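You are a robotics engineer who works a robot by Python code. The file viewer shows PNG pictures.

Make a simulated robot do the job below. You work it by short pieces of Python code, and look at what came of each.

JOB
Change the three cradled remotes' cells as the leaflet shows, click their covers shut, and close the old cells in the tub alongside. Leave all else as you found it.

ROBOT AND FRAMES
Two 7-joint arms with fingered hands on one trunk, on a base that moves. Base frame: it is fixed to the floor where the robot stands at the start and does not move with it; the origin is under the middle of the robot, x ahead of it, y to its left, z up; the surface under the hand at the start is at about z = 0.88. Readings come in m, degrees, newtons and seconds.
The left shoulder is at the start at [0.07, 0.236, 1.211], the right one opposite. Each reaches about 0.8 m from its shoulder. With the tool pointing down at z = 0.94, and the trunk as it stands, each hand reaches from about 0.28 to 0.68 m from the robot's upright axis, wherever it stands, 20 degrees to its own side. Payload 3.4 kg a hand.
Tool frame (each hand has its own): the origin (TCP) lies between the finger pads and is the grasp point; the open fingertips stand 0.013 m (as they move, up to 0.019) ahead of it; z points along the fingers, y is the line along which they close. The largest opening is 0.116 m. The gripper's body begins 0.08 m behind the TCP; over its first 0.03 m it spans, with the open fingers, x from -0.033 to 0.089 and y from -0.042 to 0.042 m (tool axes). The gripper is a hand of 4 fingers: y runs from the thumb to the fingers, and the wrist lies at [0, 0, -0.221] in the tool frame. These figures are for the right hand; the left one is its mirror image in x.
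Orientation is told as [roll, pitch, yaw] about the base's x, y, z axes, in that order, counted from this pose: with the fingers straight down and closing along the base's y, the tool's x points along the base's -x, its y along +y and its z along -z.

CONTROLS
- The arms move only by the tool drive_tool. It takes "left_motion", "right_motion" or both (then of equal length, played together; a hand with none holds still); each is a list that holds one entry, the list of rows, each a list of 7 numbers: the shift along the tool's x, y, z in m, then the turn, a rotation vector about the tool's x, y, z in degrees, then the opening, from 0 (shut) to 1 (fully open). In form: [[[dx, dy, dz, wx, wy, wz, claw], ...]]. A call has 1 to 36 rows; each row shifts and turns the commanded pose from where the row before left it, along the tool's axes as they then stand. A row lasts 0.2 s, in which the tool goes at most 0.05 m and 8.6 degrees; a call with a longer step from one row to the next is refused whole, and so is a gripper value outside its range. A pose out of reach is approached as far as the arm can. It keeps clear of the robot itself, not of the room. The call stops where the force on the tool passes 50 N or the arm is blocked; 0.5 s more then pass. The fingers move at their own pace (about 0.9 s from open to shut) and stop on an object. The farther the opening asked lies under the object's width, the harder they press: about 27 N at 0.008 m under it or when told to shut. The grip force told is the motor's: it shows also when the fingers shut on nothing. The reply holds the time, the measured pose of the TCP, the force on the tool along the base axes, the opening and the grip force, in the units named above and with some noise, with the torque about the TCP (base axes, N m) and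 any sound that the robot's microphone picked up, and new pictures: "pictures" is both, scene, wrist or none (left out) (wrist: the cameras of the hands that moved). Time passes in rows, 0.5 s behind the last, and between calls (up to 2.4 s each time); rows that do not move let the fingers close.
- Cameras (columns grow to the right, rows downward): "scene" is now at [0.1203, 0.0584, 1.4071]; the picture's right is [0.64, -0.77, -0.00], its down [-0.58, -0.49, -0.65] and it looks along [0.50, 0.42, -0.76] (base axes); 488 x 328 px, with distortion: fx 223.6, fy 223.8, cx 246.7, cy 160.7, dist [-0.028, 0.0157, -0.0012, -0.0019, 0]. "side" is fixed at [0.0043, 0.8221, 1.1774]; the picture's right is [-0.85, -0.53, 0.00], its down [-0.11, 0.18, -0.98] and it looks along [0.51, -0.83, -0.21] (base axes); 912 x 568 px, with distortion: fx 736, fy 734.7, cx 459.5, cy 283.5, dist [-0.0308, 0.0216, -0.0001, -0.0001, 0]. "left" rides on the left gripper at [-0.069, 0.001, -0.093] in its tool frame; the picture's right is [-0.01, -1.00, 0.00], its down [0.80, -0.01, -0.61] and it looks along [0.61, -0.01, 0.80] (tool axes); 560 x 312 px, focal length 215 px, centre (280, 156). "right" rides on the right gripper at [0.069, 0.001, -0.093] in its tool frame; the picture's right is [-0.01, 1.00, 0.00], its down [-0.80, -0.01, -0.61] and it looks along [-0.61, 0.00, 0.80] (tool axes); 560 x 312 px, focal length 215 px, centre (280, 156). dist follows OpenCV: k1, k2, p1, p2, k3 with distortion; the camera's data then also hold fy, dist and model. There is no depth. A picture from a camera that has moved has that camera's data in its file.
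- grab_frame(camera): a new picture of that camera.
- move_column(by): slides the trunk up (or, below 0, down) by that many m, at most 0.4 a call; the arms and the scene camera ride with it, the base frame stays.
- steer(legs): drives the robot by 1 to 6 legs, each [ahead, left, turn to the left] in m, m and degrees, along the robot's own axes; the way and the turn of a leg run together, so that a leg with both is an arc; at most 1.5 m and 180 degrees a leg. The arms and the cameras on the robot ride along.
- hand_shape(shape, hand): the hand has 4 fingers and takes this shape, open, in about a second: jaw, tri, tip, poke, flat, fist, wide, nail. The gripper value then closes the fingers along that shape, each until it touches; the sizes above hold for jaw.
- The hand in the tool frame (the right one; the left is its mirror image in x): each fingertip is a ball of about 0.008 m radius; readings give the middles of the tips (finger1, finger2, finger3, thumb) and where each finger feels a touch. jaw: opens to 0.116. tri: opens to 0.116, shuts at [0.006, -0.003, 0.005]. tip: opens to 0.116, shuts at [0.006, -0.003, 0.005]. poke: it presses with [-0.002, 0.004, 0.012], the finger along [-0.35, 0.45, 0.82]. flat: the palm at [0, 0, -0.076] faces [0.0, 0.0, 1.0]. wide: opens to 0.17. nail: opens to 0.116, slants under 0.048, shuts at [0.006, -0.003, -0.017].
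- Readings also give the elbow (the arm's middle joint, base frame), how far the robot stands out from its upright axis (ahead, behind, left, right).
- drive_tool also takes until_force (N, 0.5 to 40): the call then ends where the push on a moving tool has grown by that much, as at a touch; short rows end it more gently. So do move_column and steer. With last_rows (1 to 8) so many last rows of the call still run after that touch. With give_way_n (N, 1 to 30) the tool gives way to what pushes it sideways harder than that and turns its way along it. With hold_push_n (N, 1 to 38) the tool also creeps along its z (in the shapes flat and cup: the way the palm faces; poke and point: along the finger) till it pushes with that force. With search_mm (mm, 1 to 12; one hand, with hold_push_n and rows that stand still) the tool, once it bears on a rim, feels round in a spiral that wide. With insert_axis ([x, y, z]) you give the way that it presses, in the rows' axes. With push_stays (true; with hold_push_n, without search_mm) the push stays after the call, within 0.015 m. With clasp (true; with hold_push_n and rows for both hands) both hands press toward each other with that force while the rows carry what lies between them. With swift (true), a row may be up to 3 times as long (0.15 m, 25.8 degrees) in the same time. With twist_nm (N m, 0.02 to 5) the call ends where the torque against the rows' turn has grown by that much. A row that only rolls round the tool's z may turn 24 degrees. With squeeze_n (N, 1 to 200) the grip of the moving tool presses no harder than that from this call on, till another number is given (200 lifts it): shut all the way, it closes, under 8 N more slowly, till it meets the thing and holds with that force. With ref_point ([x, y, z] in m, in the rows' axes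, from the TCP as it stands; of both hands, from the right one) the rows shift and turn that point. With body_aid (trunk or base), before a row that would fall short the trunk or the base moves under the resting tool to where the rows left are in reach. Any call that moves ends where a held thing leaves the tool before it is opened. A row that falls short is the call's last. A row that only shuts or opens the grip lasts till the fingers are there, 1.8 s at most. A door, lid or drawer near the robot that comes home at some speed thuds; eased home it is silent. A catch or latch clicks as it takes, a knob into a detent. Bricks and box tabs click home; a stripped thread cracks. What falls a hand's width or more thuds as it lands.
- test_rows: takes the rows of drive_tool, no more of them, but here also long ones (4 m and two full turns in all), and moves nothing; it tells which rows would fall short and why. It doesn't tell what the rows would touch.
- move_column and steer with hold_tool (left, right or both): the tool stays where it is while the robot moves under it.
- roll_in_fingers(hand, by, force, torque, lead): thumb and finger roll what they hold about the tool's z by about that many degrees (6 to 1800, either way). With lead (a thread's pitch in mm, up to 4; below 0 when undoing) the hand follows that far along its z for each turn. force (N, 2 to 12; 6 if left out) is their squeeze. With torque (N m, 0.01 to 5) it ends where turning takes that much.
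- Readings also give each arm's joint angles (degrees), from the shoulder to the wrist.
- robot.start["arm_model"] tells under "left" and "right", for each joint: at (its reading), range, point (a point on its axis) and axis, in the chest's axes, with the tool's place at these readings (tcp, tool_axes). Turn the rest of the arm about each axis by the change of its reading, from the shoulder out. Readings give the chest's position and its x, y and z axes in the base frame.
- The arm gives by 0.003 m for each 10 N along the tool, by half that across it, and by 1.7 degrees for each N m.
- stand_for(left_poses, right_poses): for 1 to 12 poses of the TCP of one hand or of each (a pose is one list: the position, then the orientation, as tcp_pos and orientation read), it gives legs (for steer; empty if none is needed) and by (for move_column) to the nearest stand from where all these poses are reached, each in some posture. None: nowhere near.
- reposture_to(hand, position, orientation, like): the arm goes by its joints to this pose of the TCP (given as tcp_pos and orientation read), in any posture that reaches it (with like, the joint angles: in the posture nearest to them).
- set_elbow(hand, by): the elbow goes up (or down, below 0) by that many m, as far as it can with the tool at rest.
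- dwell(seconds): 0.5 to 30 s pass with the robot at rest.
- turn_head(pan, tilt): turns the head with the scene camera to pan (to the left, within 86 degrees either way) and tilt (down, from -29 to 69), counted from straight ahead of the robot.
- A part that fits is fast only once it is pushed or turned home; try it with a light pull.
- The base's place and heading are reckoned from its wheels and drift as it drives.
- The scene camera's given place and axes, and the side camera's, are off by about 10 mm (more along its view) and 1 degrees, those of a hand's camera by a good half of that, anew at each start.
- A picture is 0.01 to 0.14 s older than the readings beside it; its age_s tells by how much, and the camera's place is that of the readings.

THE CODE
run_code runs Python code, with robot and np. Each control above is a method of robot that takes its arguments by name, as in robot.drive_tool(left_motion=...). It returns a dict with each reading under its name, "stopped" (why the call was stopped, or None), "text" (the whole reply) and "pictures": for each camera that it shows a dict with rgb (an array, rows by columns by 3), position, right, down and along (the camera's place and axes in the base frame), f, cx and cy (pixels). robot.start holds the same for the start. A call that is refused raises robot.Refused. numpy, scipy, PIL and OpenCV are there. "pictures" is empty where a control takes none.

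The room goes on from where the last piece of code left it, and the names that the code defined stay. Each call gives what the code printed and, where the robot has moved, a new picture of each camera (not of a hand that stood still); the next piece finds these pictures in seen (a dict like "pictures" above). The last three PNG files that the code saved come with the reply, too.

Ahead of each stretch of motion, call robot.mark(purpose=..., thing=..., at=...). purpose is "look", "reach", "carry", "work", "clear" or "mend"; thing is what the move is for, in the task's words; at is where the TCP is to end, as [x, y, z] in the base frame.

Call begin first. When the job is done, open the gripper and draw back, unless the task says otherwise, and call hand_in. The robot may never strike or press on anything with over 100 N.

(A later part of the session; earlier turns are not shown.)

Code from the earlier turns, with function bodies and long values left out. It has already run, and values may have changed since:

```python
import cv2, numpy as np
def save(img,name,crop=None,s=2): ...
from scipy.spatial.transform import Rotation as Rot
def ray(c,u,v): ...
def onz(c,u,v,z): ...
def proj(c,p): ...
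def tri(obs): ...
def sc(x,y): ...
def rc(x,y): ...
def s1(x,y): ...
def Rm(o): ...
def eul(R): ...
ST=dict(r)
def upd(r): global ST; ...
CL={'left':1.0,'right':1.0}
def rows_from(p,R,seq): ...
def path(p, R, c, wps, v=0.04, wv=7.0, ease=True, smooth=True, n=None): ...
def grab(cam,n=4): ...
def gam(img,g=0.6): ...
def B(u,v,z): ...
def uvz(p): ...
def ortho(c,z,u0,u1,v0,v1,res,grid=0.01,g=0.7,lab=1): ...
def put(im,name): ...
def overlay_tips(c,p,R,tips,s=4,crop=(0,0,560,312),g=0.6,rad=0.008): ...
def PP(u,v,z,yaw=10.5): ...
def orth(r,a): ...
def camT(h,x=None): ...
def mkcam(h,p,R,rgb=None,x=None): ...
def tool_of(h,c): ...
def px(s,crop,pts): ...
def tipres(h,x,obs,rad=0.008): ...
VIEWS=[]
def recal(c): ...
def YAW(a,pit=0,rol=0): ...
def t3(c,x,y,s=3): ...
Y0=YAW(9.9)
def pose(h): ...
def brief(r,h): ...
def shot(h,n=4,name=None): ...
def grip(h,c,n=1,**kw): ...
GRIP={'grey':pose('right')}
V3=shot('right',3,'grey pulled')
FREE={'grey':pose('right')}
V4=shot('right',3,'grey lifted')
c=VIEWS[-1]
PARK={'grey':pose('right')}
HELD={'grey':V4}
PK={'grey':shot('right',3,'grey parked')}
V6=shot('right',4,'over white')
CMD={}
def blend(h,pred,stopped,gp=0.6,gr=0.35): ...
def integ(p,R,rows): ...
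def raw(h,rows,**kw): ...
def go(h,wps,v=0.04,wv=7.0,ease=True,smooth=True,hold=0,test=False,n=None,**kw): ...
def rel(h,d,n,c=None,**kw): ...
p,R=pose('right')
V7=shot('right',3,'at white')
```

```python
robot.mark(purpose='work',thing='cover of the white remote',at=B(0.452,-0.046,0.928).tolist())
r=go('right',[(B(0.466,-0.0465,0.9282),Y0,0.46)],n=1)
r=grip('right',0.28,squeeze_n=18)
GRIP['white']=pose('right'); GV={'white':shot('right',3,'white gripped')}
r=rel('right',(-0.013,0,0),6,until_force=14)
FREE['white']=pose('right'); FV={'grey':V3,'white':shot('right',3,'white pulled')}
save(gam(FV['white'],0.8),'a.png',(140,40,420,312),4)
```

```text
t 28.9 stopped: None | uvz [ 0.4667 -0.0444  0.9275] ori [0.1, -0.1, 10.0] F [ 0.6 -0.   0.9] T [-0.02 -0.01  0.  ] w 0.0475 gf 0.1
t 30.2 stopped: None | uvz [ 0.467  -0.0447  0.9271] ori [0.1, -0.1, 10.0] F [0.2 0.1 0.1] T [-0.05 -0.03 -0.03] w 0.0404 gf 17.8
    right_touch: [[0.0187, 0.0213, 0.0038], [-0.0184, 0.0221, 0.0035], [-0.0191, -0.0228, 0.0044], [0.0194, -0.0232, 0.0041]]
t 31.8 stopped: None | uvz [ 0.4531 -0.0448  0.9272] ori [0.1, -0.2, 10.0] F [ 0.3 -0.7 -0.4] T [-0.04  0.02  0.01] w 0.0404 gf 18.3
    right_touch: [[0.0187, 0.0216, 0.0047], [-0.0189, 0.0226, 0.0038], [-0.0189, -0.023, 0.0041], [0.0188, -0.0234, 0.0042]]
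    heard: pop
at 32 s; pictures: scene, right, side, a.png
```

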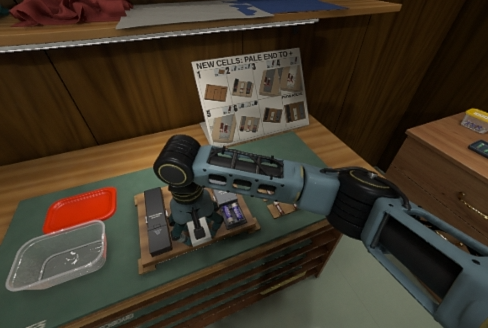

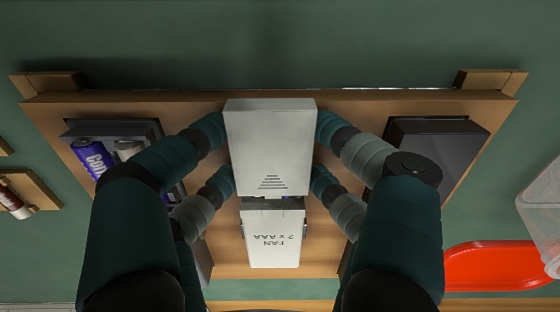

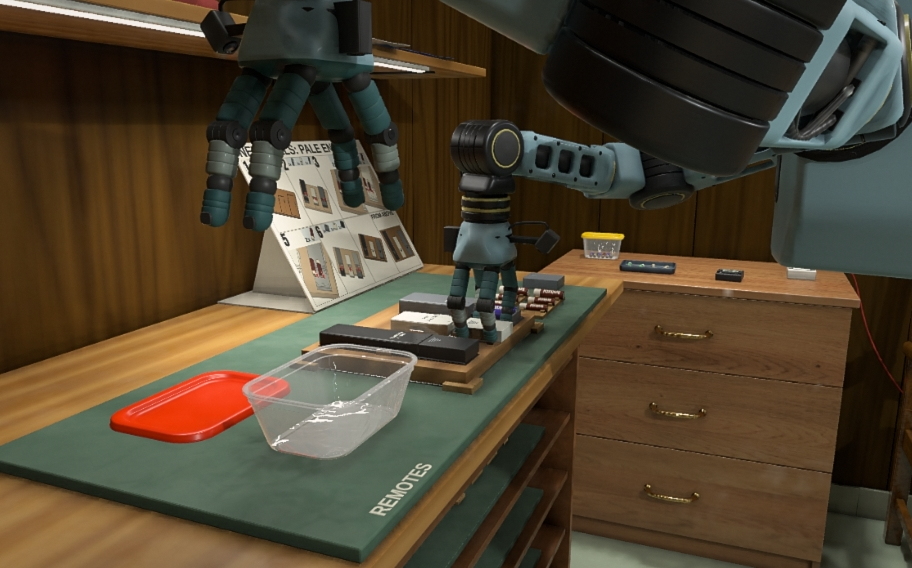

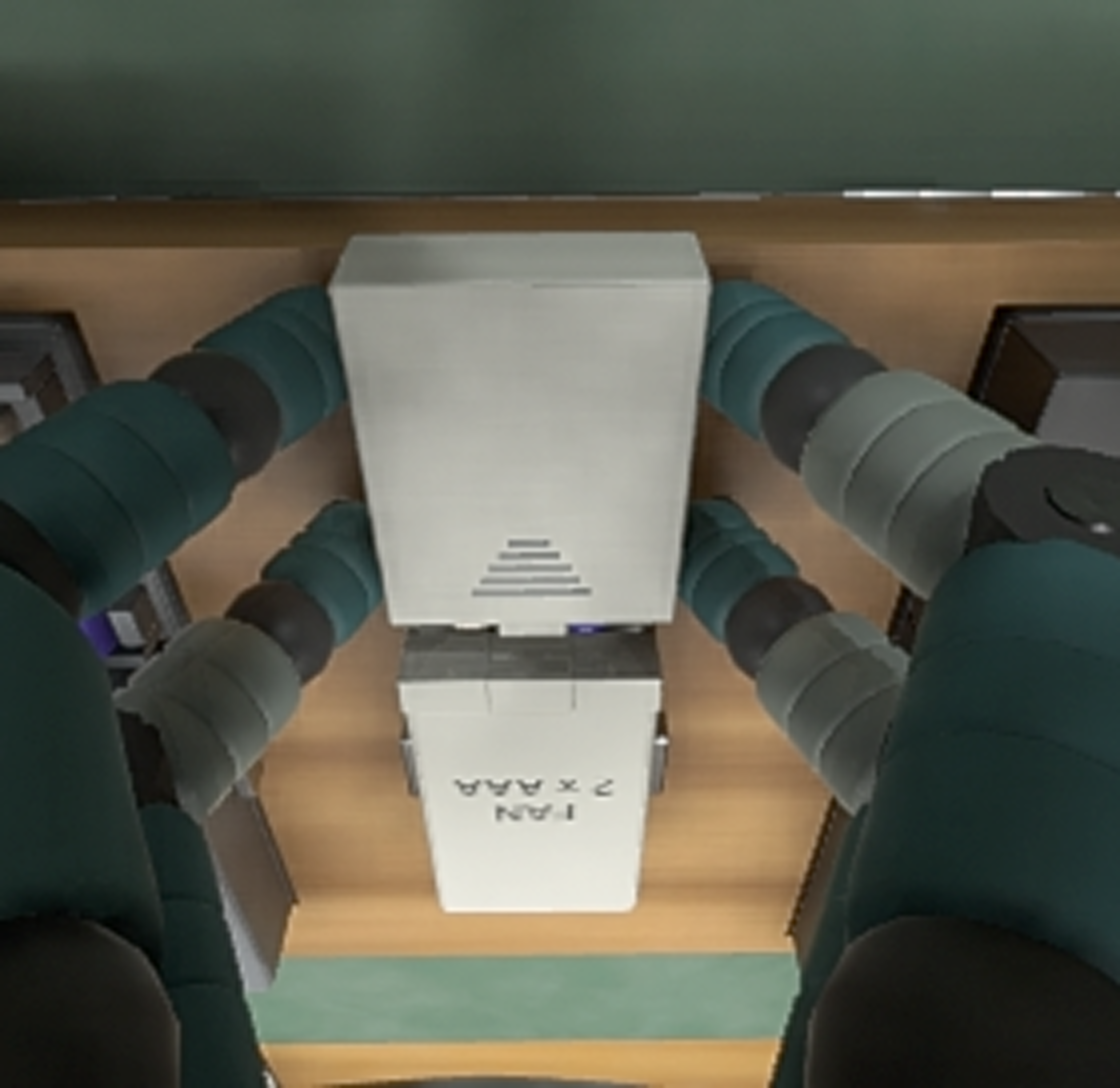

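```python
def park(name,u,v,c_open):
    p=uvz(CMD['right'][0]); c=CL['right']
    robot.mark(purpose='carry',thing='cover of the %s remote'%name,at=B(u,v,0.904).tolist())
    r=go('right',[(B(p[0]-0.002,p[1],0.952),Y0,c,0.012),(B(p[0]+0.01,p[1]-0.035,0.97),Y0,c,0.03),(B(u-0.01,v+0.03,0.962),Y0,c),(B(u,v,0.94),Y0,c,0.03),(B(u,v,0.911),Y0,c,0.02)],v=0.045)
    if r['stopped']: return
    HELD[name]=shot('right',3,name+' over mat')
    r=rel('right',(0,0,-0.014),7,until_force=2.5)
    if not r['stopped']: print('no touch'); return
    PARK[name]=pose('right')
    robot.mark(purpose='clear',thing='cover of the %s remote'%name,at=B(u,v,0.94).tolist())
    grip('right',c_open); PK[name]=shot('right',3,name+' parked'); return True
if park('white',0.578,-0.345,0.49):
    robot.mark(purpose='reach',thing='cover of the black remote',at=B(0.466,0.0465,0.928).tolist())
    r=go('right',[(B(0.578,-0.345,0.945),Y0,0.49,0.025),(B(0.56,-0.29,0.975),Y0,0.5),(B(0.472,0.0,0.975),Y0,0.51),(B(0.466,0.0465,0.958),Y0,0.51,0.03)],v=0.045)
    V8=shot('right',4,'over black')
    put(ortho(V8,0.931,0.42,0.55,-0.10,0.1,0.0002,grid=0.01,lab=2),'a.png')
    save(gam(V8,0.7),'b.png',None,3)
    save(gam(PK['white'],0.7),'c.png',None,2)
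```

```text
t 34.8 stopped: None | uvz [ 0.5785 -0.3466  0.909 ] ori [0.1, -0.1, 10.0] F [ 0.5 -0.1 -0.1] T [0.01 0.02 0.02] w 0.0404 gf 18.5
    right_touch: [[0.0189, 0.0215, 0.0041], [-0.0192, 0.0217, 0.0043], [-0.0202, -0.0232, 0.0043], [0.0192, -0.0219, 0.0047]]
t 36.1 stopped: stopped in row 4 (right hand): the force on the tool changed by as much as was asked; the commanded pose now lies on the row's line, as far along as the tool got | uvz [ 0.5792 -0.3467  0.905 ] ori [0.1, -0.1, 10.0] F [-0.3  0.1 -0.2] T [-0.02  0.    0.01] w 0.0404 gf 18.2
    right_touch: [[0.0191, 0.0221, 0.0041], [-0.0187, 0.022, 0.0046], [-0.019, -0.0226, 0.004], [0.0192, -0.0216, 0.0042]]
    stopped in row 4 (right hand): the force on the tool changed by as much as was asked; the commanded pose now lies on the row's line, as far along as the tool got
t 37.3 stopped: None | uvz [ 0.5786 -0.3454  0.9052] ori [0.1, -0.1, 10.0] F [-0.2  0.1  1. ] T [-0.01  0.01  0.  ] w 0.0569 gf 0.1
    right_touch: [-, -, -, [0.0198, -0.0407, 0.014]]
t 40.5 stopped: None | uvz [0.4654 0.048  0.9604] ori [-0.2, 0.1, 9.9] F [-0.2  0.   0.4] T [0.02 0.06 0.02] w 0.0581 gf 0.0
at 41 s; pictures: scene, right, side, a.png, b.png, c.png
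```

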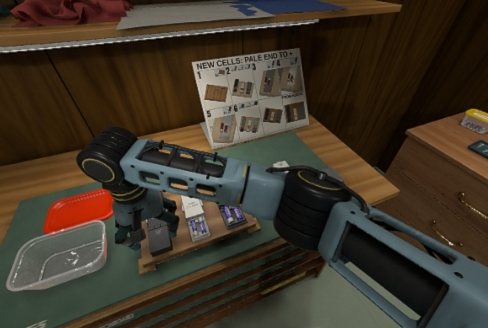

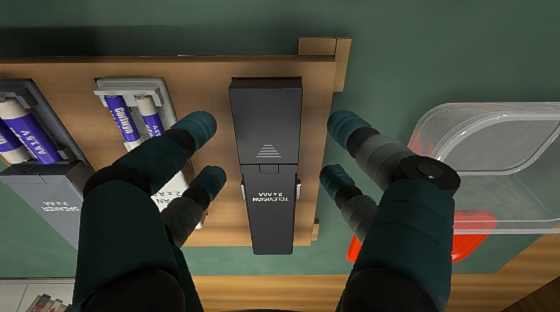

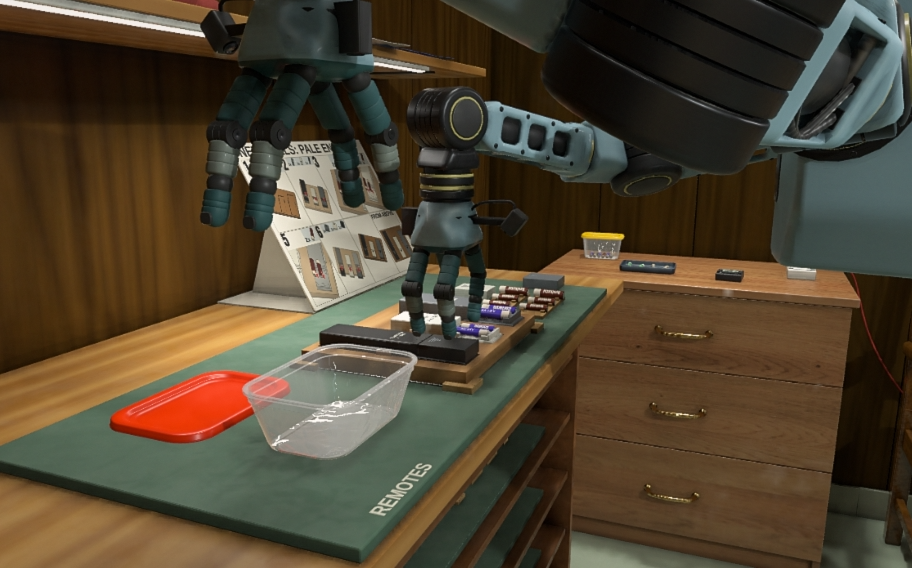

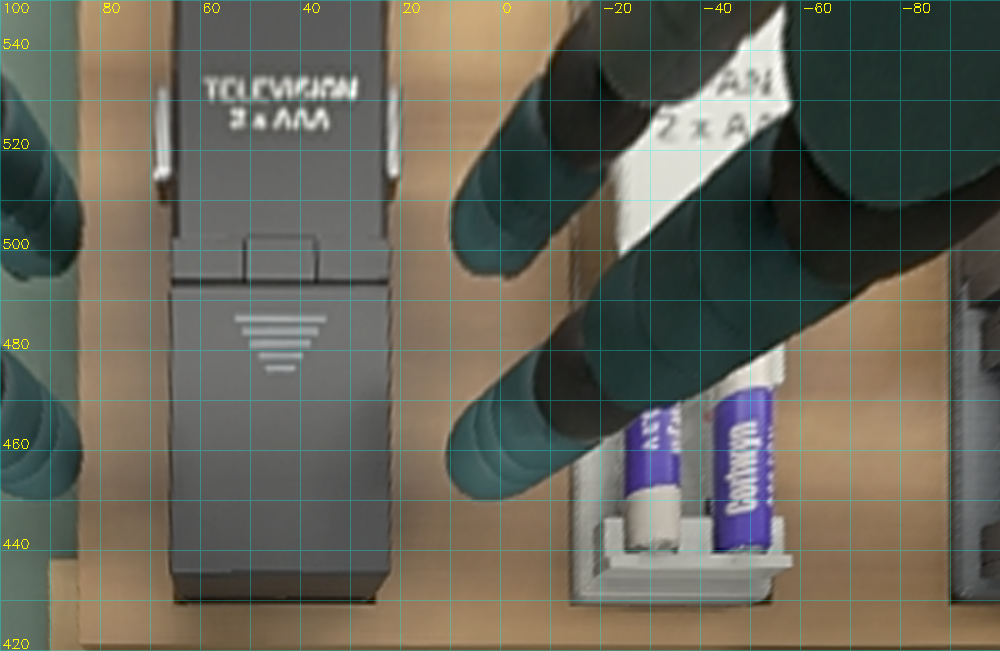

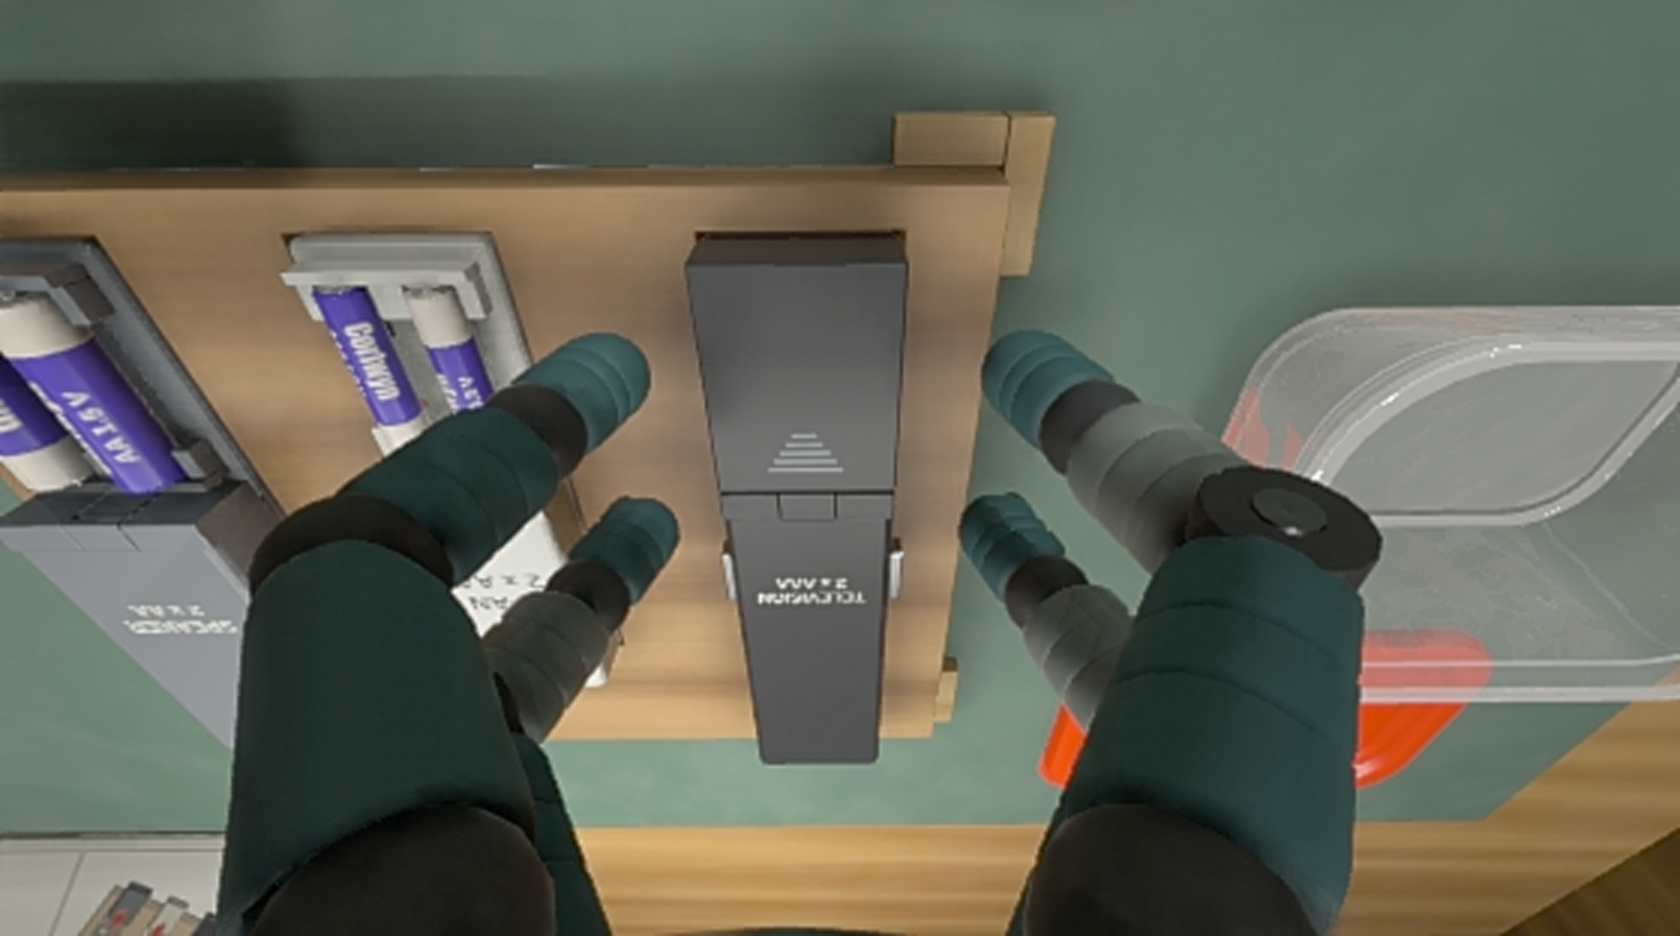

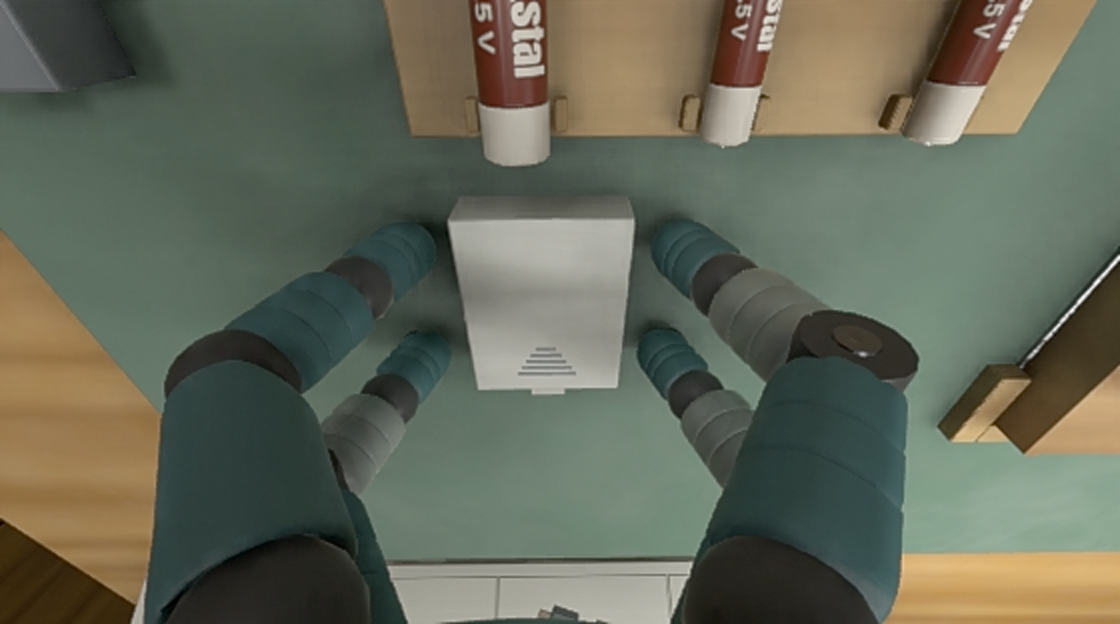

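```python
r=go('right',[(B(0.465,0.0442,0.9282),Y0,0.49)],v=0.012)
V9=shot('right',3,'at black')
put(ortho(V9,0.931,0.42,0.55,-0.02,0.11,0.0002,grid=0.01,lab=2),'a.png')
robot.mark(purpose='work',thing='cover of the black remote',at=B(0.452,0.0442,0.928).tolist())
r=grip('right',0.28,squeeze_n=18)
GRIP['black']=pose('right'); GV['black']=shot('right',3,'black gripped')
r=rel('right',(-0.013,0,0),6,until_force=14)
FREE['black']=pose('right'); FV['black']=shot('right',3,'black pulled')
save(gam(FV['black'],0.6),'b.png',(140,40,420,312),4)
```

```text
t 41.8 stopped: None | uvz [0.4662 0.0464 0.9293] ori [-0.1, 0.1, 9.9] F [0.7 0.2 0. ] T [-0.01  0.    0.03] w 0.058 gf 0.2
t 42.9 stopped: None | uvz [0.4639 0.0452 0.9283] ori [-0.1, 0.1, 9.9] F [-0.5 -1.4  0.3] T [-0.01 -0.03  0.01] w 0.0409 gf 18.1
    right_touch: [[0.0188, 0.0217, 0.0043], [-0.019, 0.0225, 0.0032], [-0.0191, -0.0237, 0.0046], [0.0189, -0.0229, 0.0036]]
t 44.5 stopped: None | uvz [0.4507 0.0466 0.928 ] ori [-0.1, 0.1, 9.9] F [-1.2  0.3 -0.4] T [ 0.02 -0.02  0.01] w 0.0409 gf 17.7
    right_touch: [[0.0188, 0.0216, 0.0038], [-0.0193, 0.0213, 0.004], [-0.019, -0.0227, 0.0043], [0.018, -0.023, 0.0036]]
    heard: pop
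at 45 s; pictures: scene, right, side, a.png, b.png
```

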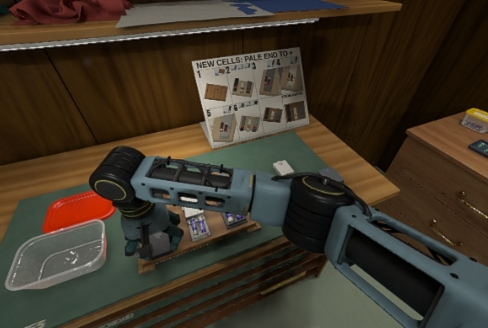

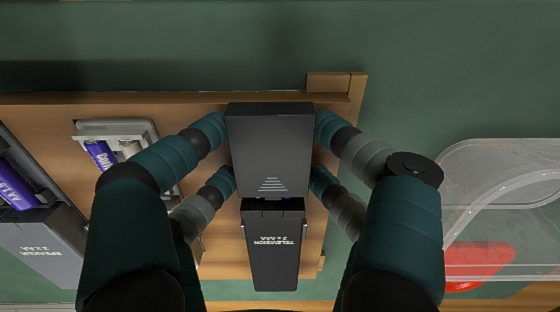

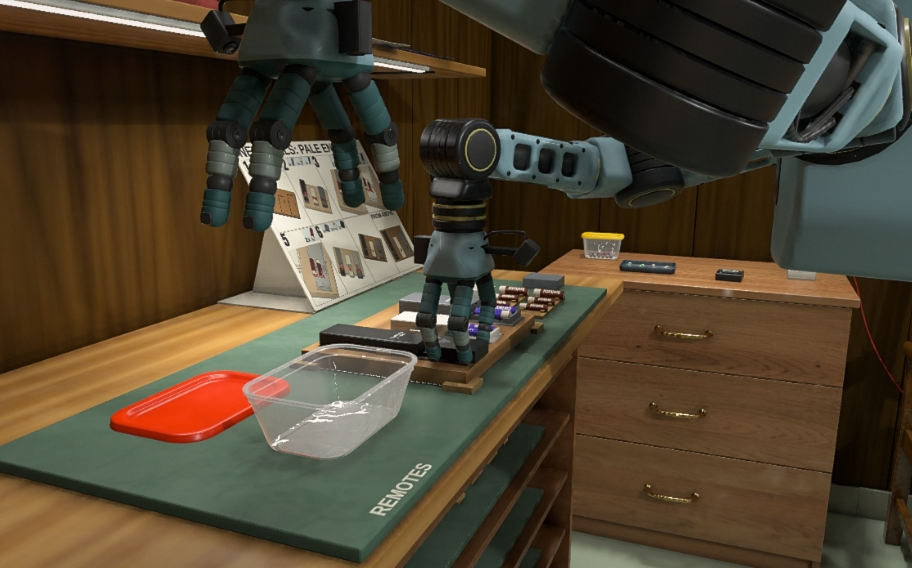

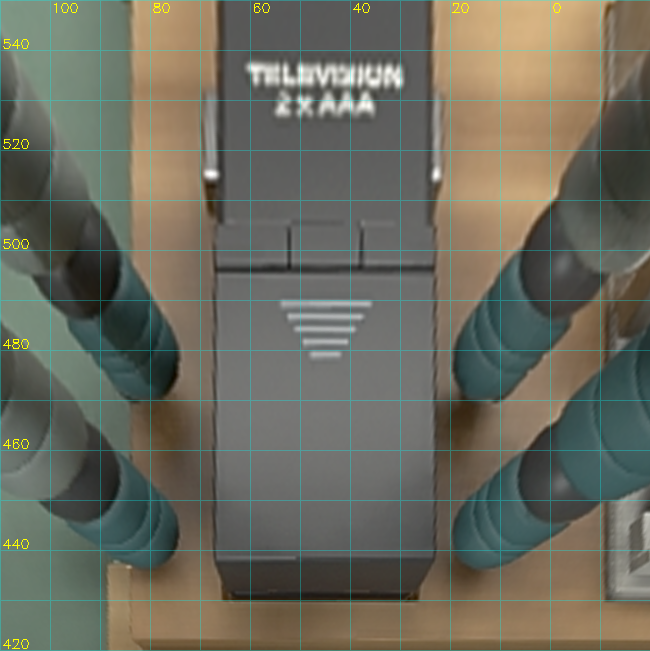

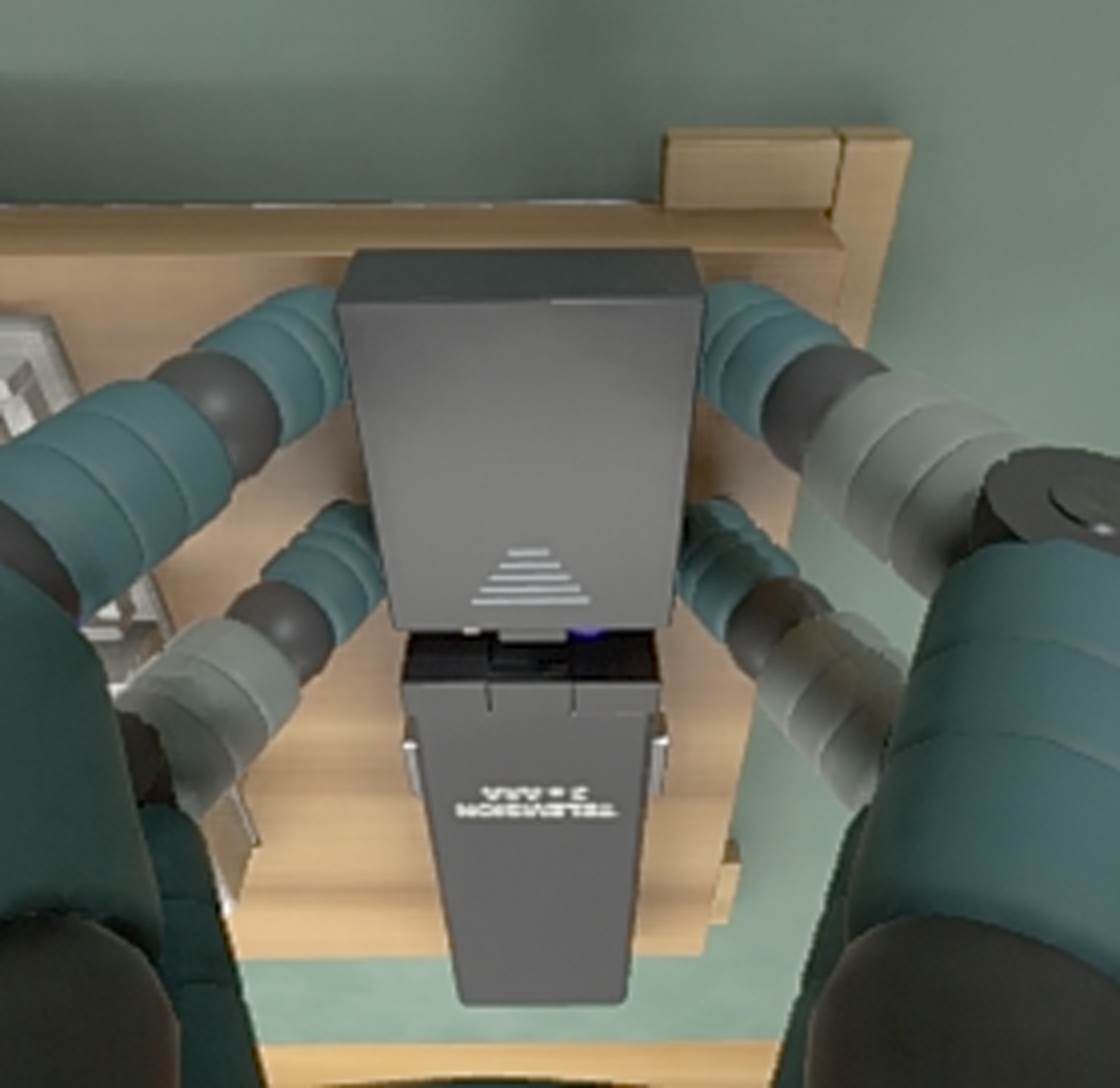

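```python
def pose2(h):
    p,R=pose(h); q,Q=tool_of(h,robot.grab_frame(camera=h)['pictures'][h])
    return (p+q)/2,R@Rot.from_rotvec(0.5*Rot.from_matrix(R.T@Q).as_rotvec()).as_matrix()
def blend(h,pred,stopped,gp=0.6,gr=0.35):
    p,R=pose2(h)
    dR=Rot.from_matrix(pred[1].T@R).as_rotvec()
    if stopped or np.linalg.norm(p-pred[0])>0.006:
        gp=1.0
        if np.linalg.norm(dR)>0.02: gr=1.0
    CMD[h]=(pred[0]+gp*(p-pred[0]),pred[1]@Rot.from_rotvec(gr*dR).as_matrix())
    ST[h+'_p2']=(p,R)
def raw(h,rows,**kw):
    rows=[[float(x) for x in q] for q in rows]
    pred=integ(*CMD[h],rows)
    r=upd(robot.drive_tool(**{h+'_motion':[rows]},**kw)); CL[h]=rows[-1][6]
    free=np.linalg.norm(r[h+'_force'])<2.5
    L=np.linalg.norm(np.array(rows)[:,:3],axis=1).sum()
    st=bool(r['stopped']) or 'hold_push_n' in kw
    gp=0.25 if L==0 else 0.4 if L<0.1 else 0.7
    blend(h,pred,st,gp=gp if free else 0.0,gr=(0.35 if L else 0.1) if free else 0.0); brief(r,h)
    print('     avg',uvz(ST[h+'_p2'][0]),'cmd est',uvz(CMD[h][0]),eul(CMD[h][1]).round(2)); return r
def shot(h,n=4,name=None):
    fs=[robot.grab_frame(camera=h)['pictures'][h] for _ in range(n)]
    rgb=np.clip(np.mean([f['rgb'].astype(float) for f in fs],0),0,255).round().astype(np.uint8)
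    p,R=pose2(h)
    c=mkcam(h,p,R,rgb); c['camread']=tool_of(h,fs[-1]); c['read']=pose(h); c['name']=name; c['tips']=ST[h+'_fingertips']; c['cmd']=CMD[h]; VIEWS.append(c)
    return c
park('black',0.578,-0.262,0.49)
save(gam(PK['black'],0.7),'a.png',None,2)
S3=grab('scene',6); SD3=grab('side',4)
save(gam(S3,0.7),'b.png',(120,160,340,280),7)
save(gam(SD3,0.6),'c.png',(390,280,540,380),10)
```

```text
t 47.6 stopped: None | uvz [ 0.5789 -0.2628  0.9098] ori [-0.1, 0.1, 9.9] F [ 0.4  0.  -1. ] T [ 0.03  0.04 -0.01] w 0.041 gf 18.3
    right_touch: [[0.0192, 0.0216, 0.0043], [-0.0195, 0.0231, 0.0039], [-0.0194, -0.0222, 0.0039], [0.0181, -0.0224, 0.0039]]
     avg [ 0.5791 -0.2642  0.9103] cmd est [ 0.5788 -0.2635  0.9105] [-0.01  0.06  9.9 ]
t 49.1 stopped: stopped in row 5 (right hand): the force on the tool changed by as much as was asked; the commanded pose now lies on the row's line, as far along as the tool got | uvz [ 0.5795 -0.2649  0.9063] ori [-0.1, 0.1, 9.9] F [-0.4 -0.4 -0.5] T [-0.02  0.03  0.05] w 0.041 gf 18.6
    right_touch: [[0.0192, 0.022, 0.0039], [-0.0198, 0.0215, 0.004], [-0.0192, -0.0222, 0.0043], [0.0182, -0.0224, 0.0036]]
    stopped in row 5 (right hand): the force on the tool changed by as much as was asked; the commanded pose now lies on the row's line, as far along as the tool got
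     avg [ 0.5798 -0.2648  0.9059] cmd est [ 0.5798 -0.2648  0.9059] [-0.02  0.09  9.89]
t 50.1 stopped: None | uvz [ 0.5792 -0.2648  0.9066] ori [-0.1, 0.1, 9.9] F [0.2 0.6 1. ] T [-0.02 -0.02  0.  ] w 0.0561 gf 0.1
     avg [ 0.5796 -0.2647  0.9062] cmd est [ 0.5798 -0.2648  0.906 ] [-0.02  0.09  9.89]
at 50 s; pictures: scene, right, side, a.png, b.png, c.png
```

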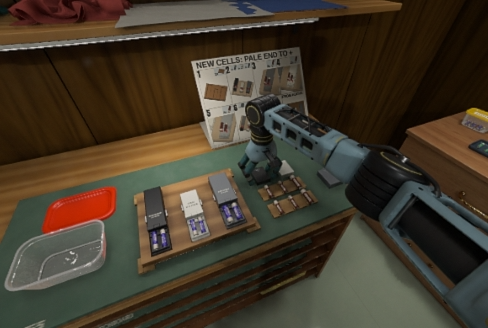

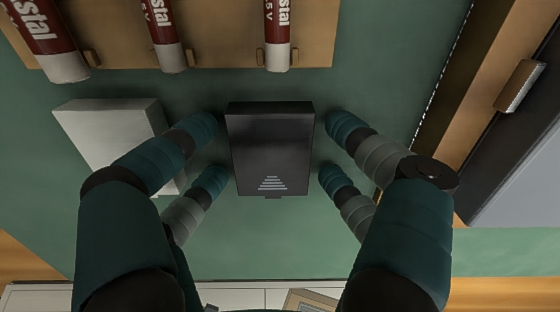

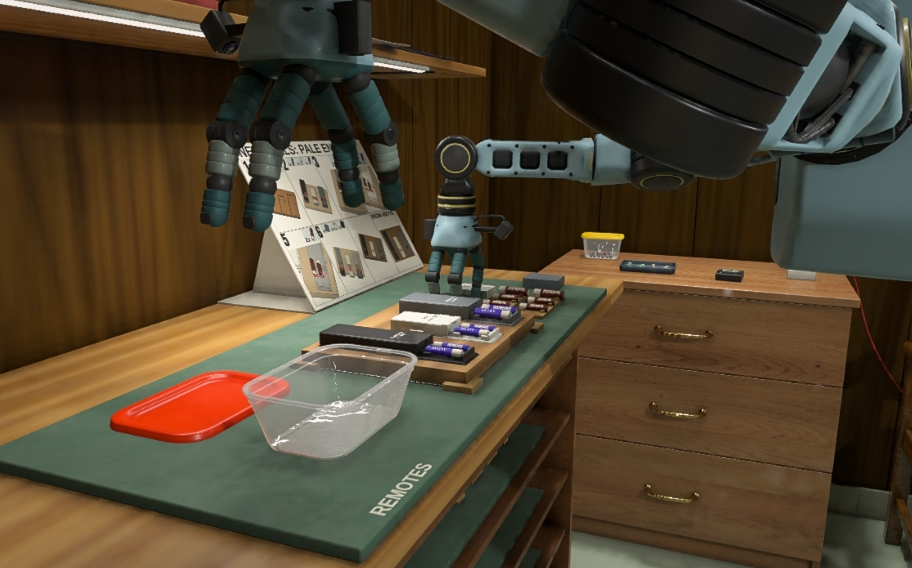

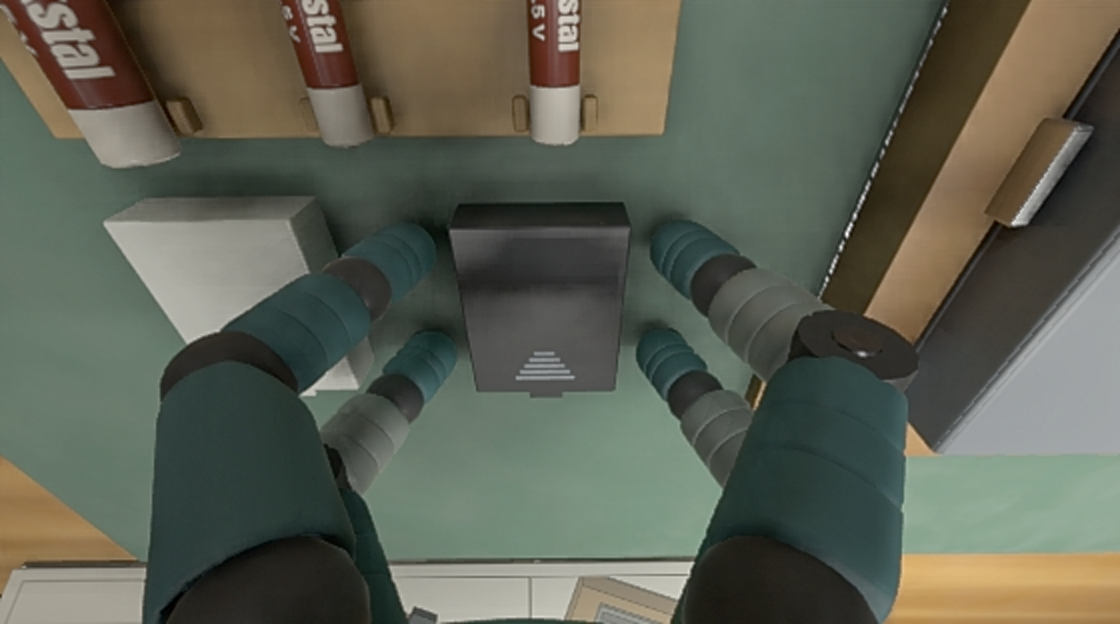

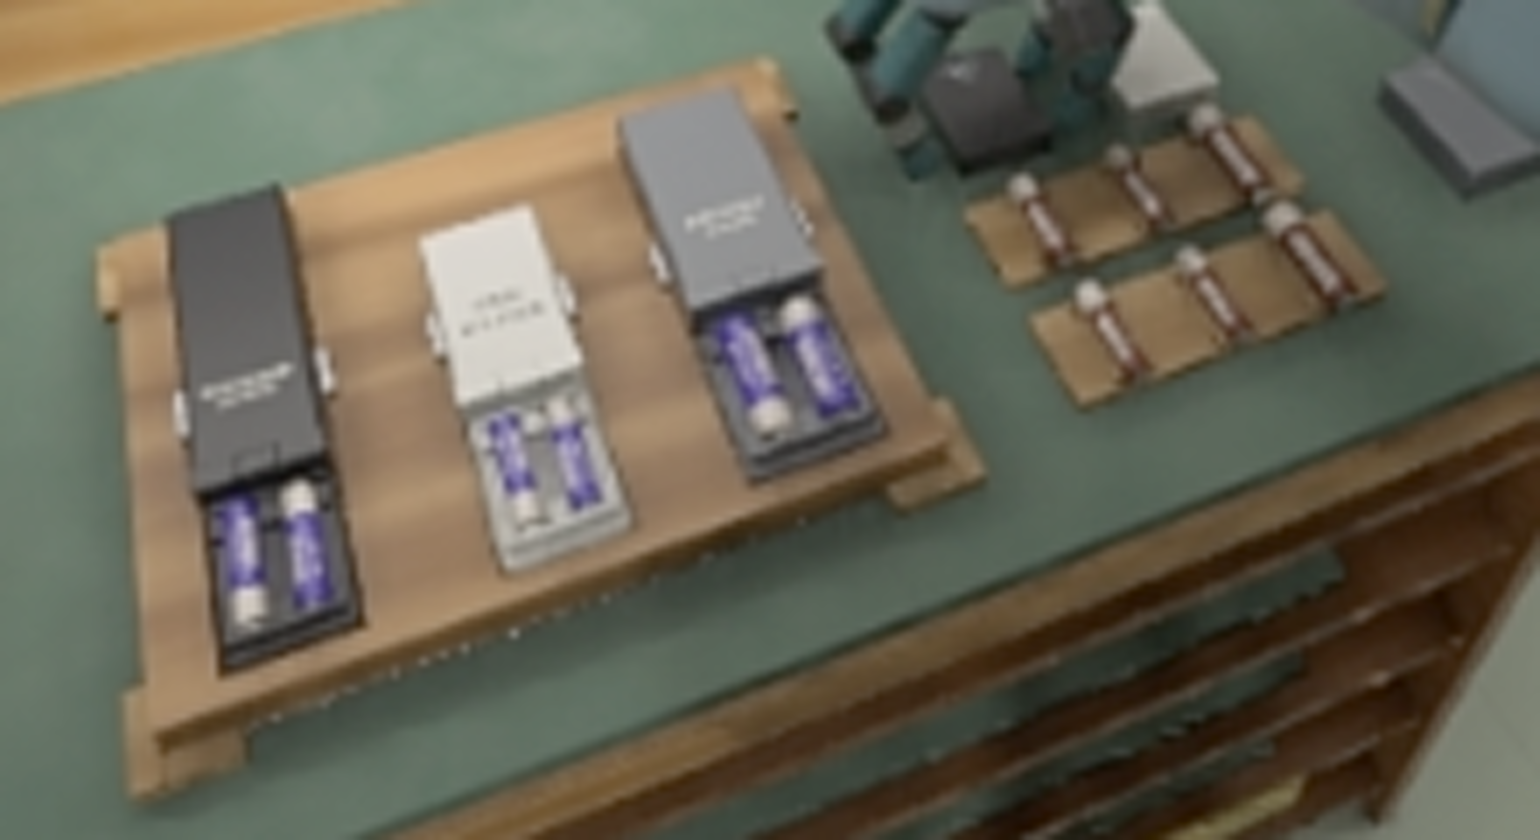

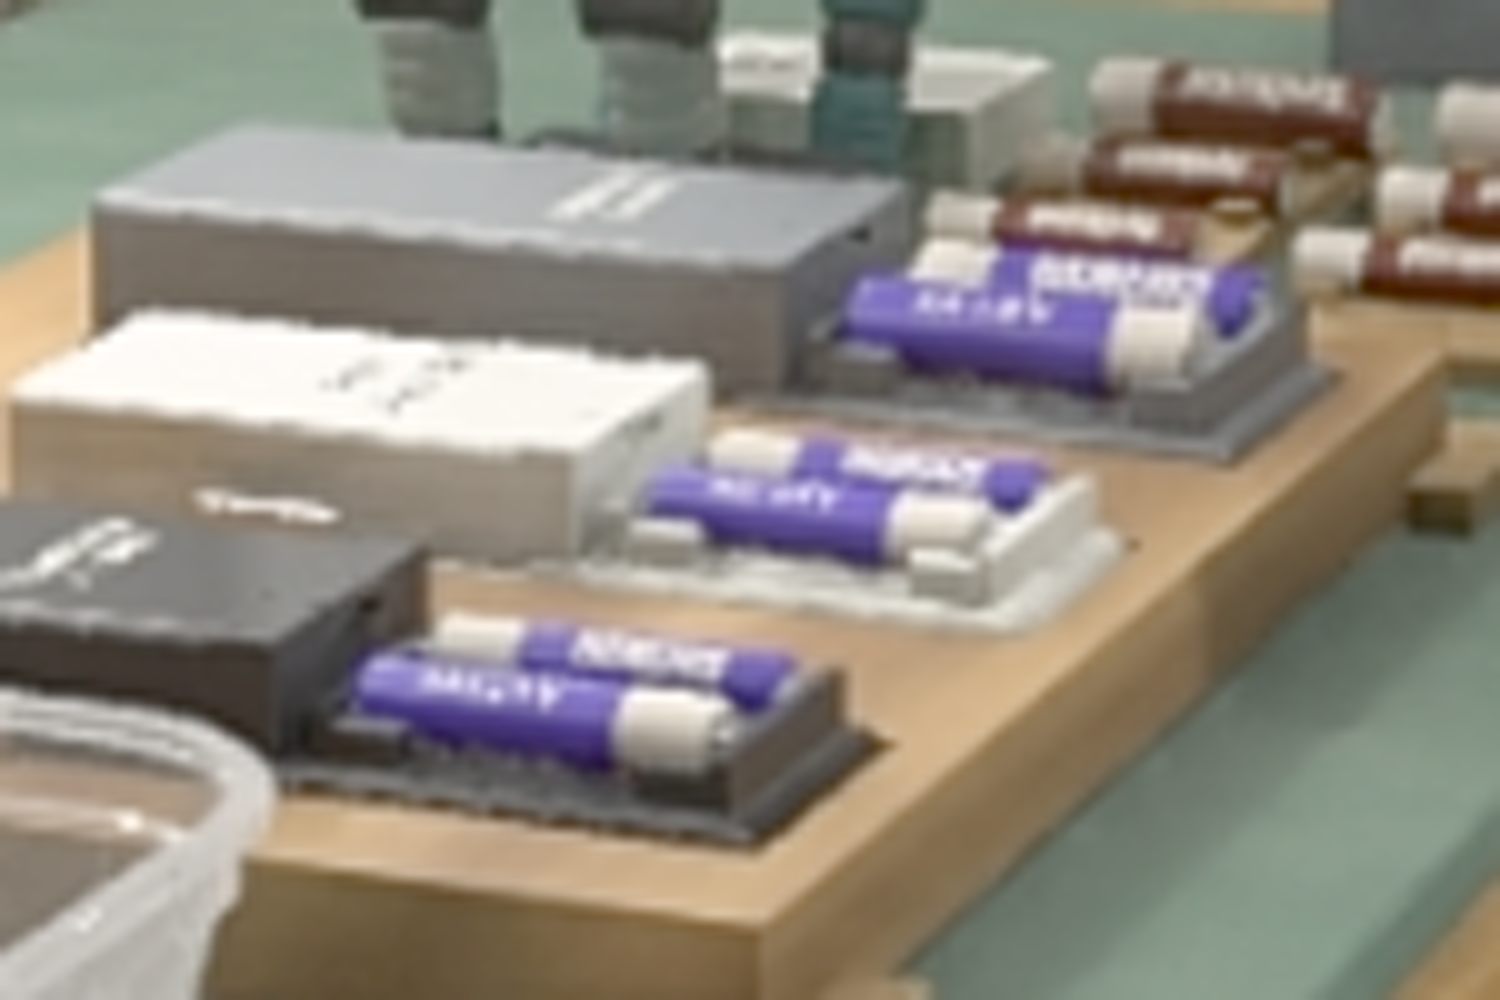

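```python
robot.mark(purpose='clear',thing='cover of the black remote',at=B(0.50,-0.345,0.985).tolist())
r=go('right',[(B(0.579,-0.265,0.945),Y0,0.49,0.025),(B(0.50,-0.345,0.985),Y0,0.8)],v=0.04)
VT=shot('right',4,'over trays')
print(ST['right_joint angles'])
Y1=YAW(189.9)
LV0=mkcam('left',*pose2('left'),grab('left',4)['rgb']); LV0['tips']=ST['left_fingertips']
robot.mark(purpose='reach',thing='old cells of the black remote',at=B(0.465,0.055,0.92).tolist())
r=upd(robot.hand_shape(shape='nail',hand='left')); print(r['left_fingertips'],r['left_grip_width'])
LV1=shot('left',4,'nail open')
r=upd(robot.reposture_to(hand='left',position=B(0.465,0.10,1.03).tolist(),orientation=[0,0,-170.1],like=[65,20,58,85,-66,110,20]))
brief(r,'left'); print(r['left_joint angles']); CMD['left']=pose2('left')
LV2=shot('left',4,'left above')
save(gam(LV2,0.7),'a.png',None,3)
save(gam(VT,0.7),'b.png',None,3)
```

```text
t 51.9 stopped: None | uvz [ 0.4984 -0.3441  0.9846] ori [0.1, -0.1, 9.8] F [-0.7 -0.4 -0.2] T [ 0.02  0.03 -0.04] w 0.0896 gf 0.1
     avg [ 0.4982 -0.3443  0.9854] cmd est [ 0.4987 -0.3445  0.9853] [ 0.04 -0.01  9.87]
[69.3, 40.7, -58.7, 80.8, 71.3, -103.7, -66.4]
[[-0.0185, 0.0659, 0.005], [0.0191, 0.0662, 0.0062], [0.0188, -0.0658, 0.0056], [-0.0194, -0.0657, 0.0044]] 0.1158
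t 56.9 stopped: None | uvz [0.4641 0.0995 1.03  ] ori [0.1, -0.1, -169.9] F [ 0.3  0.4 -0.2] T [-0.04 -0.   -0.04] w 0.1158 gf 0.1
[-44.0, 142.0, 43.7, 111.1, -60.2, 67.1, 152.3]
at 57 s; pictures: scene, right, left, side, a.png, b.png
```

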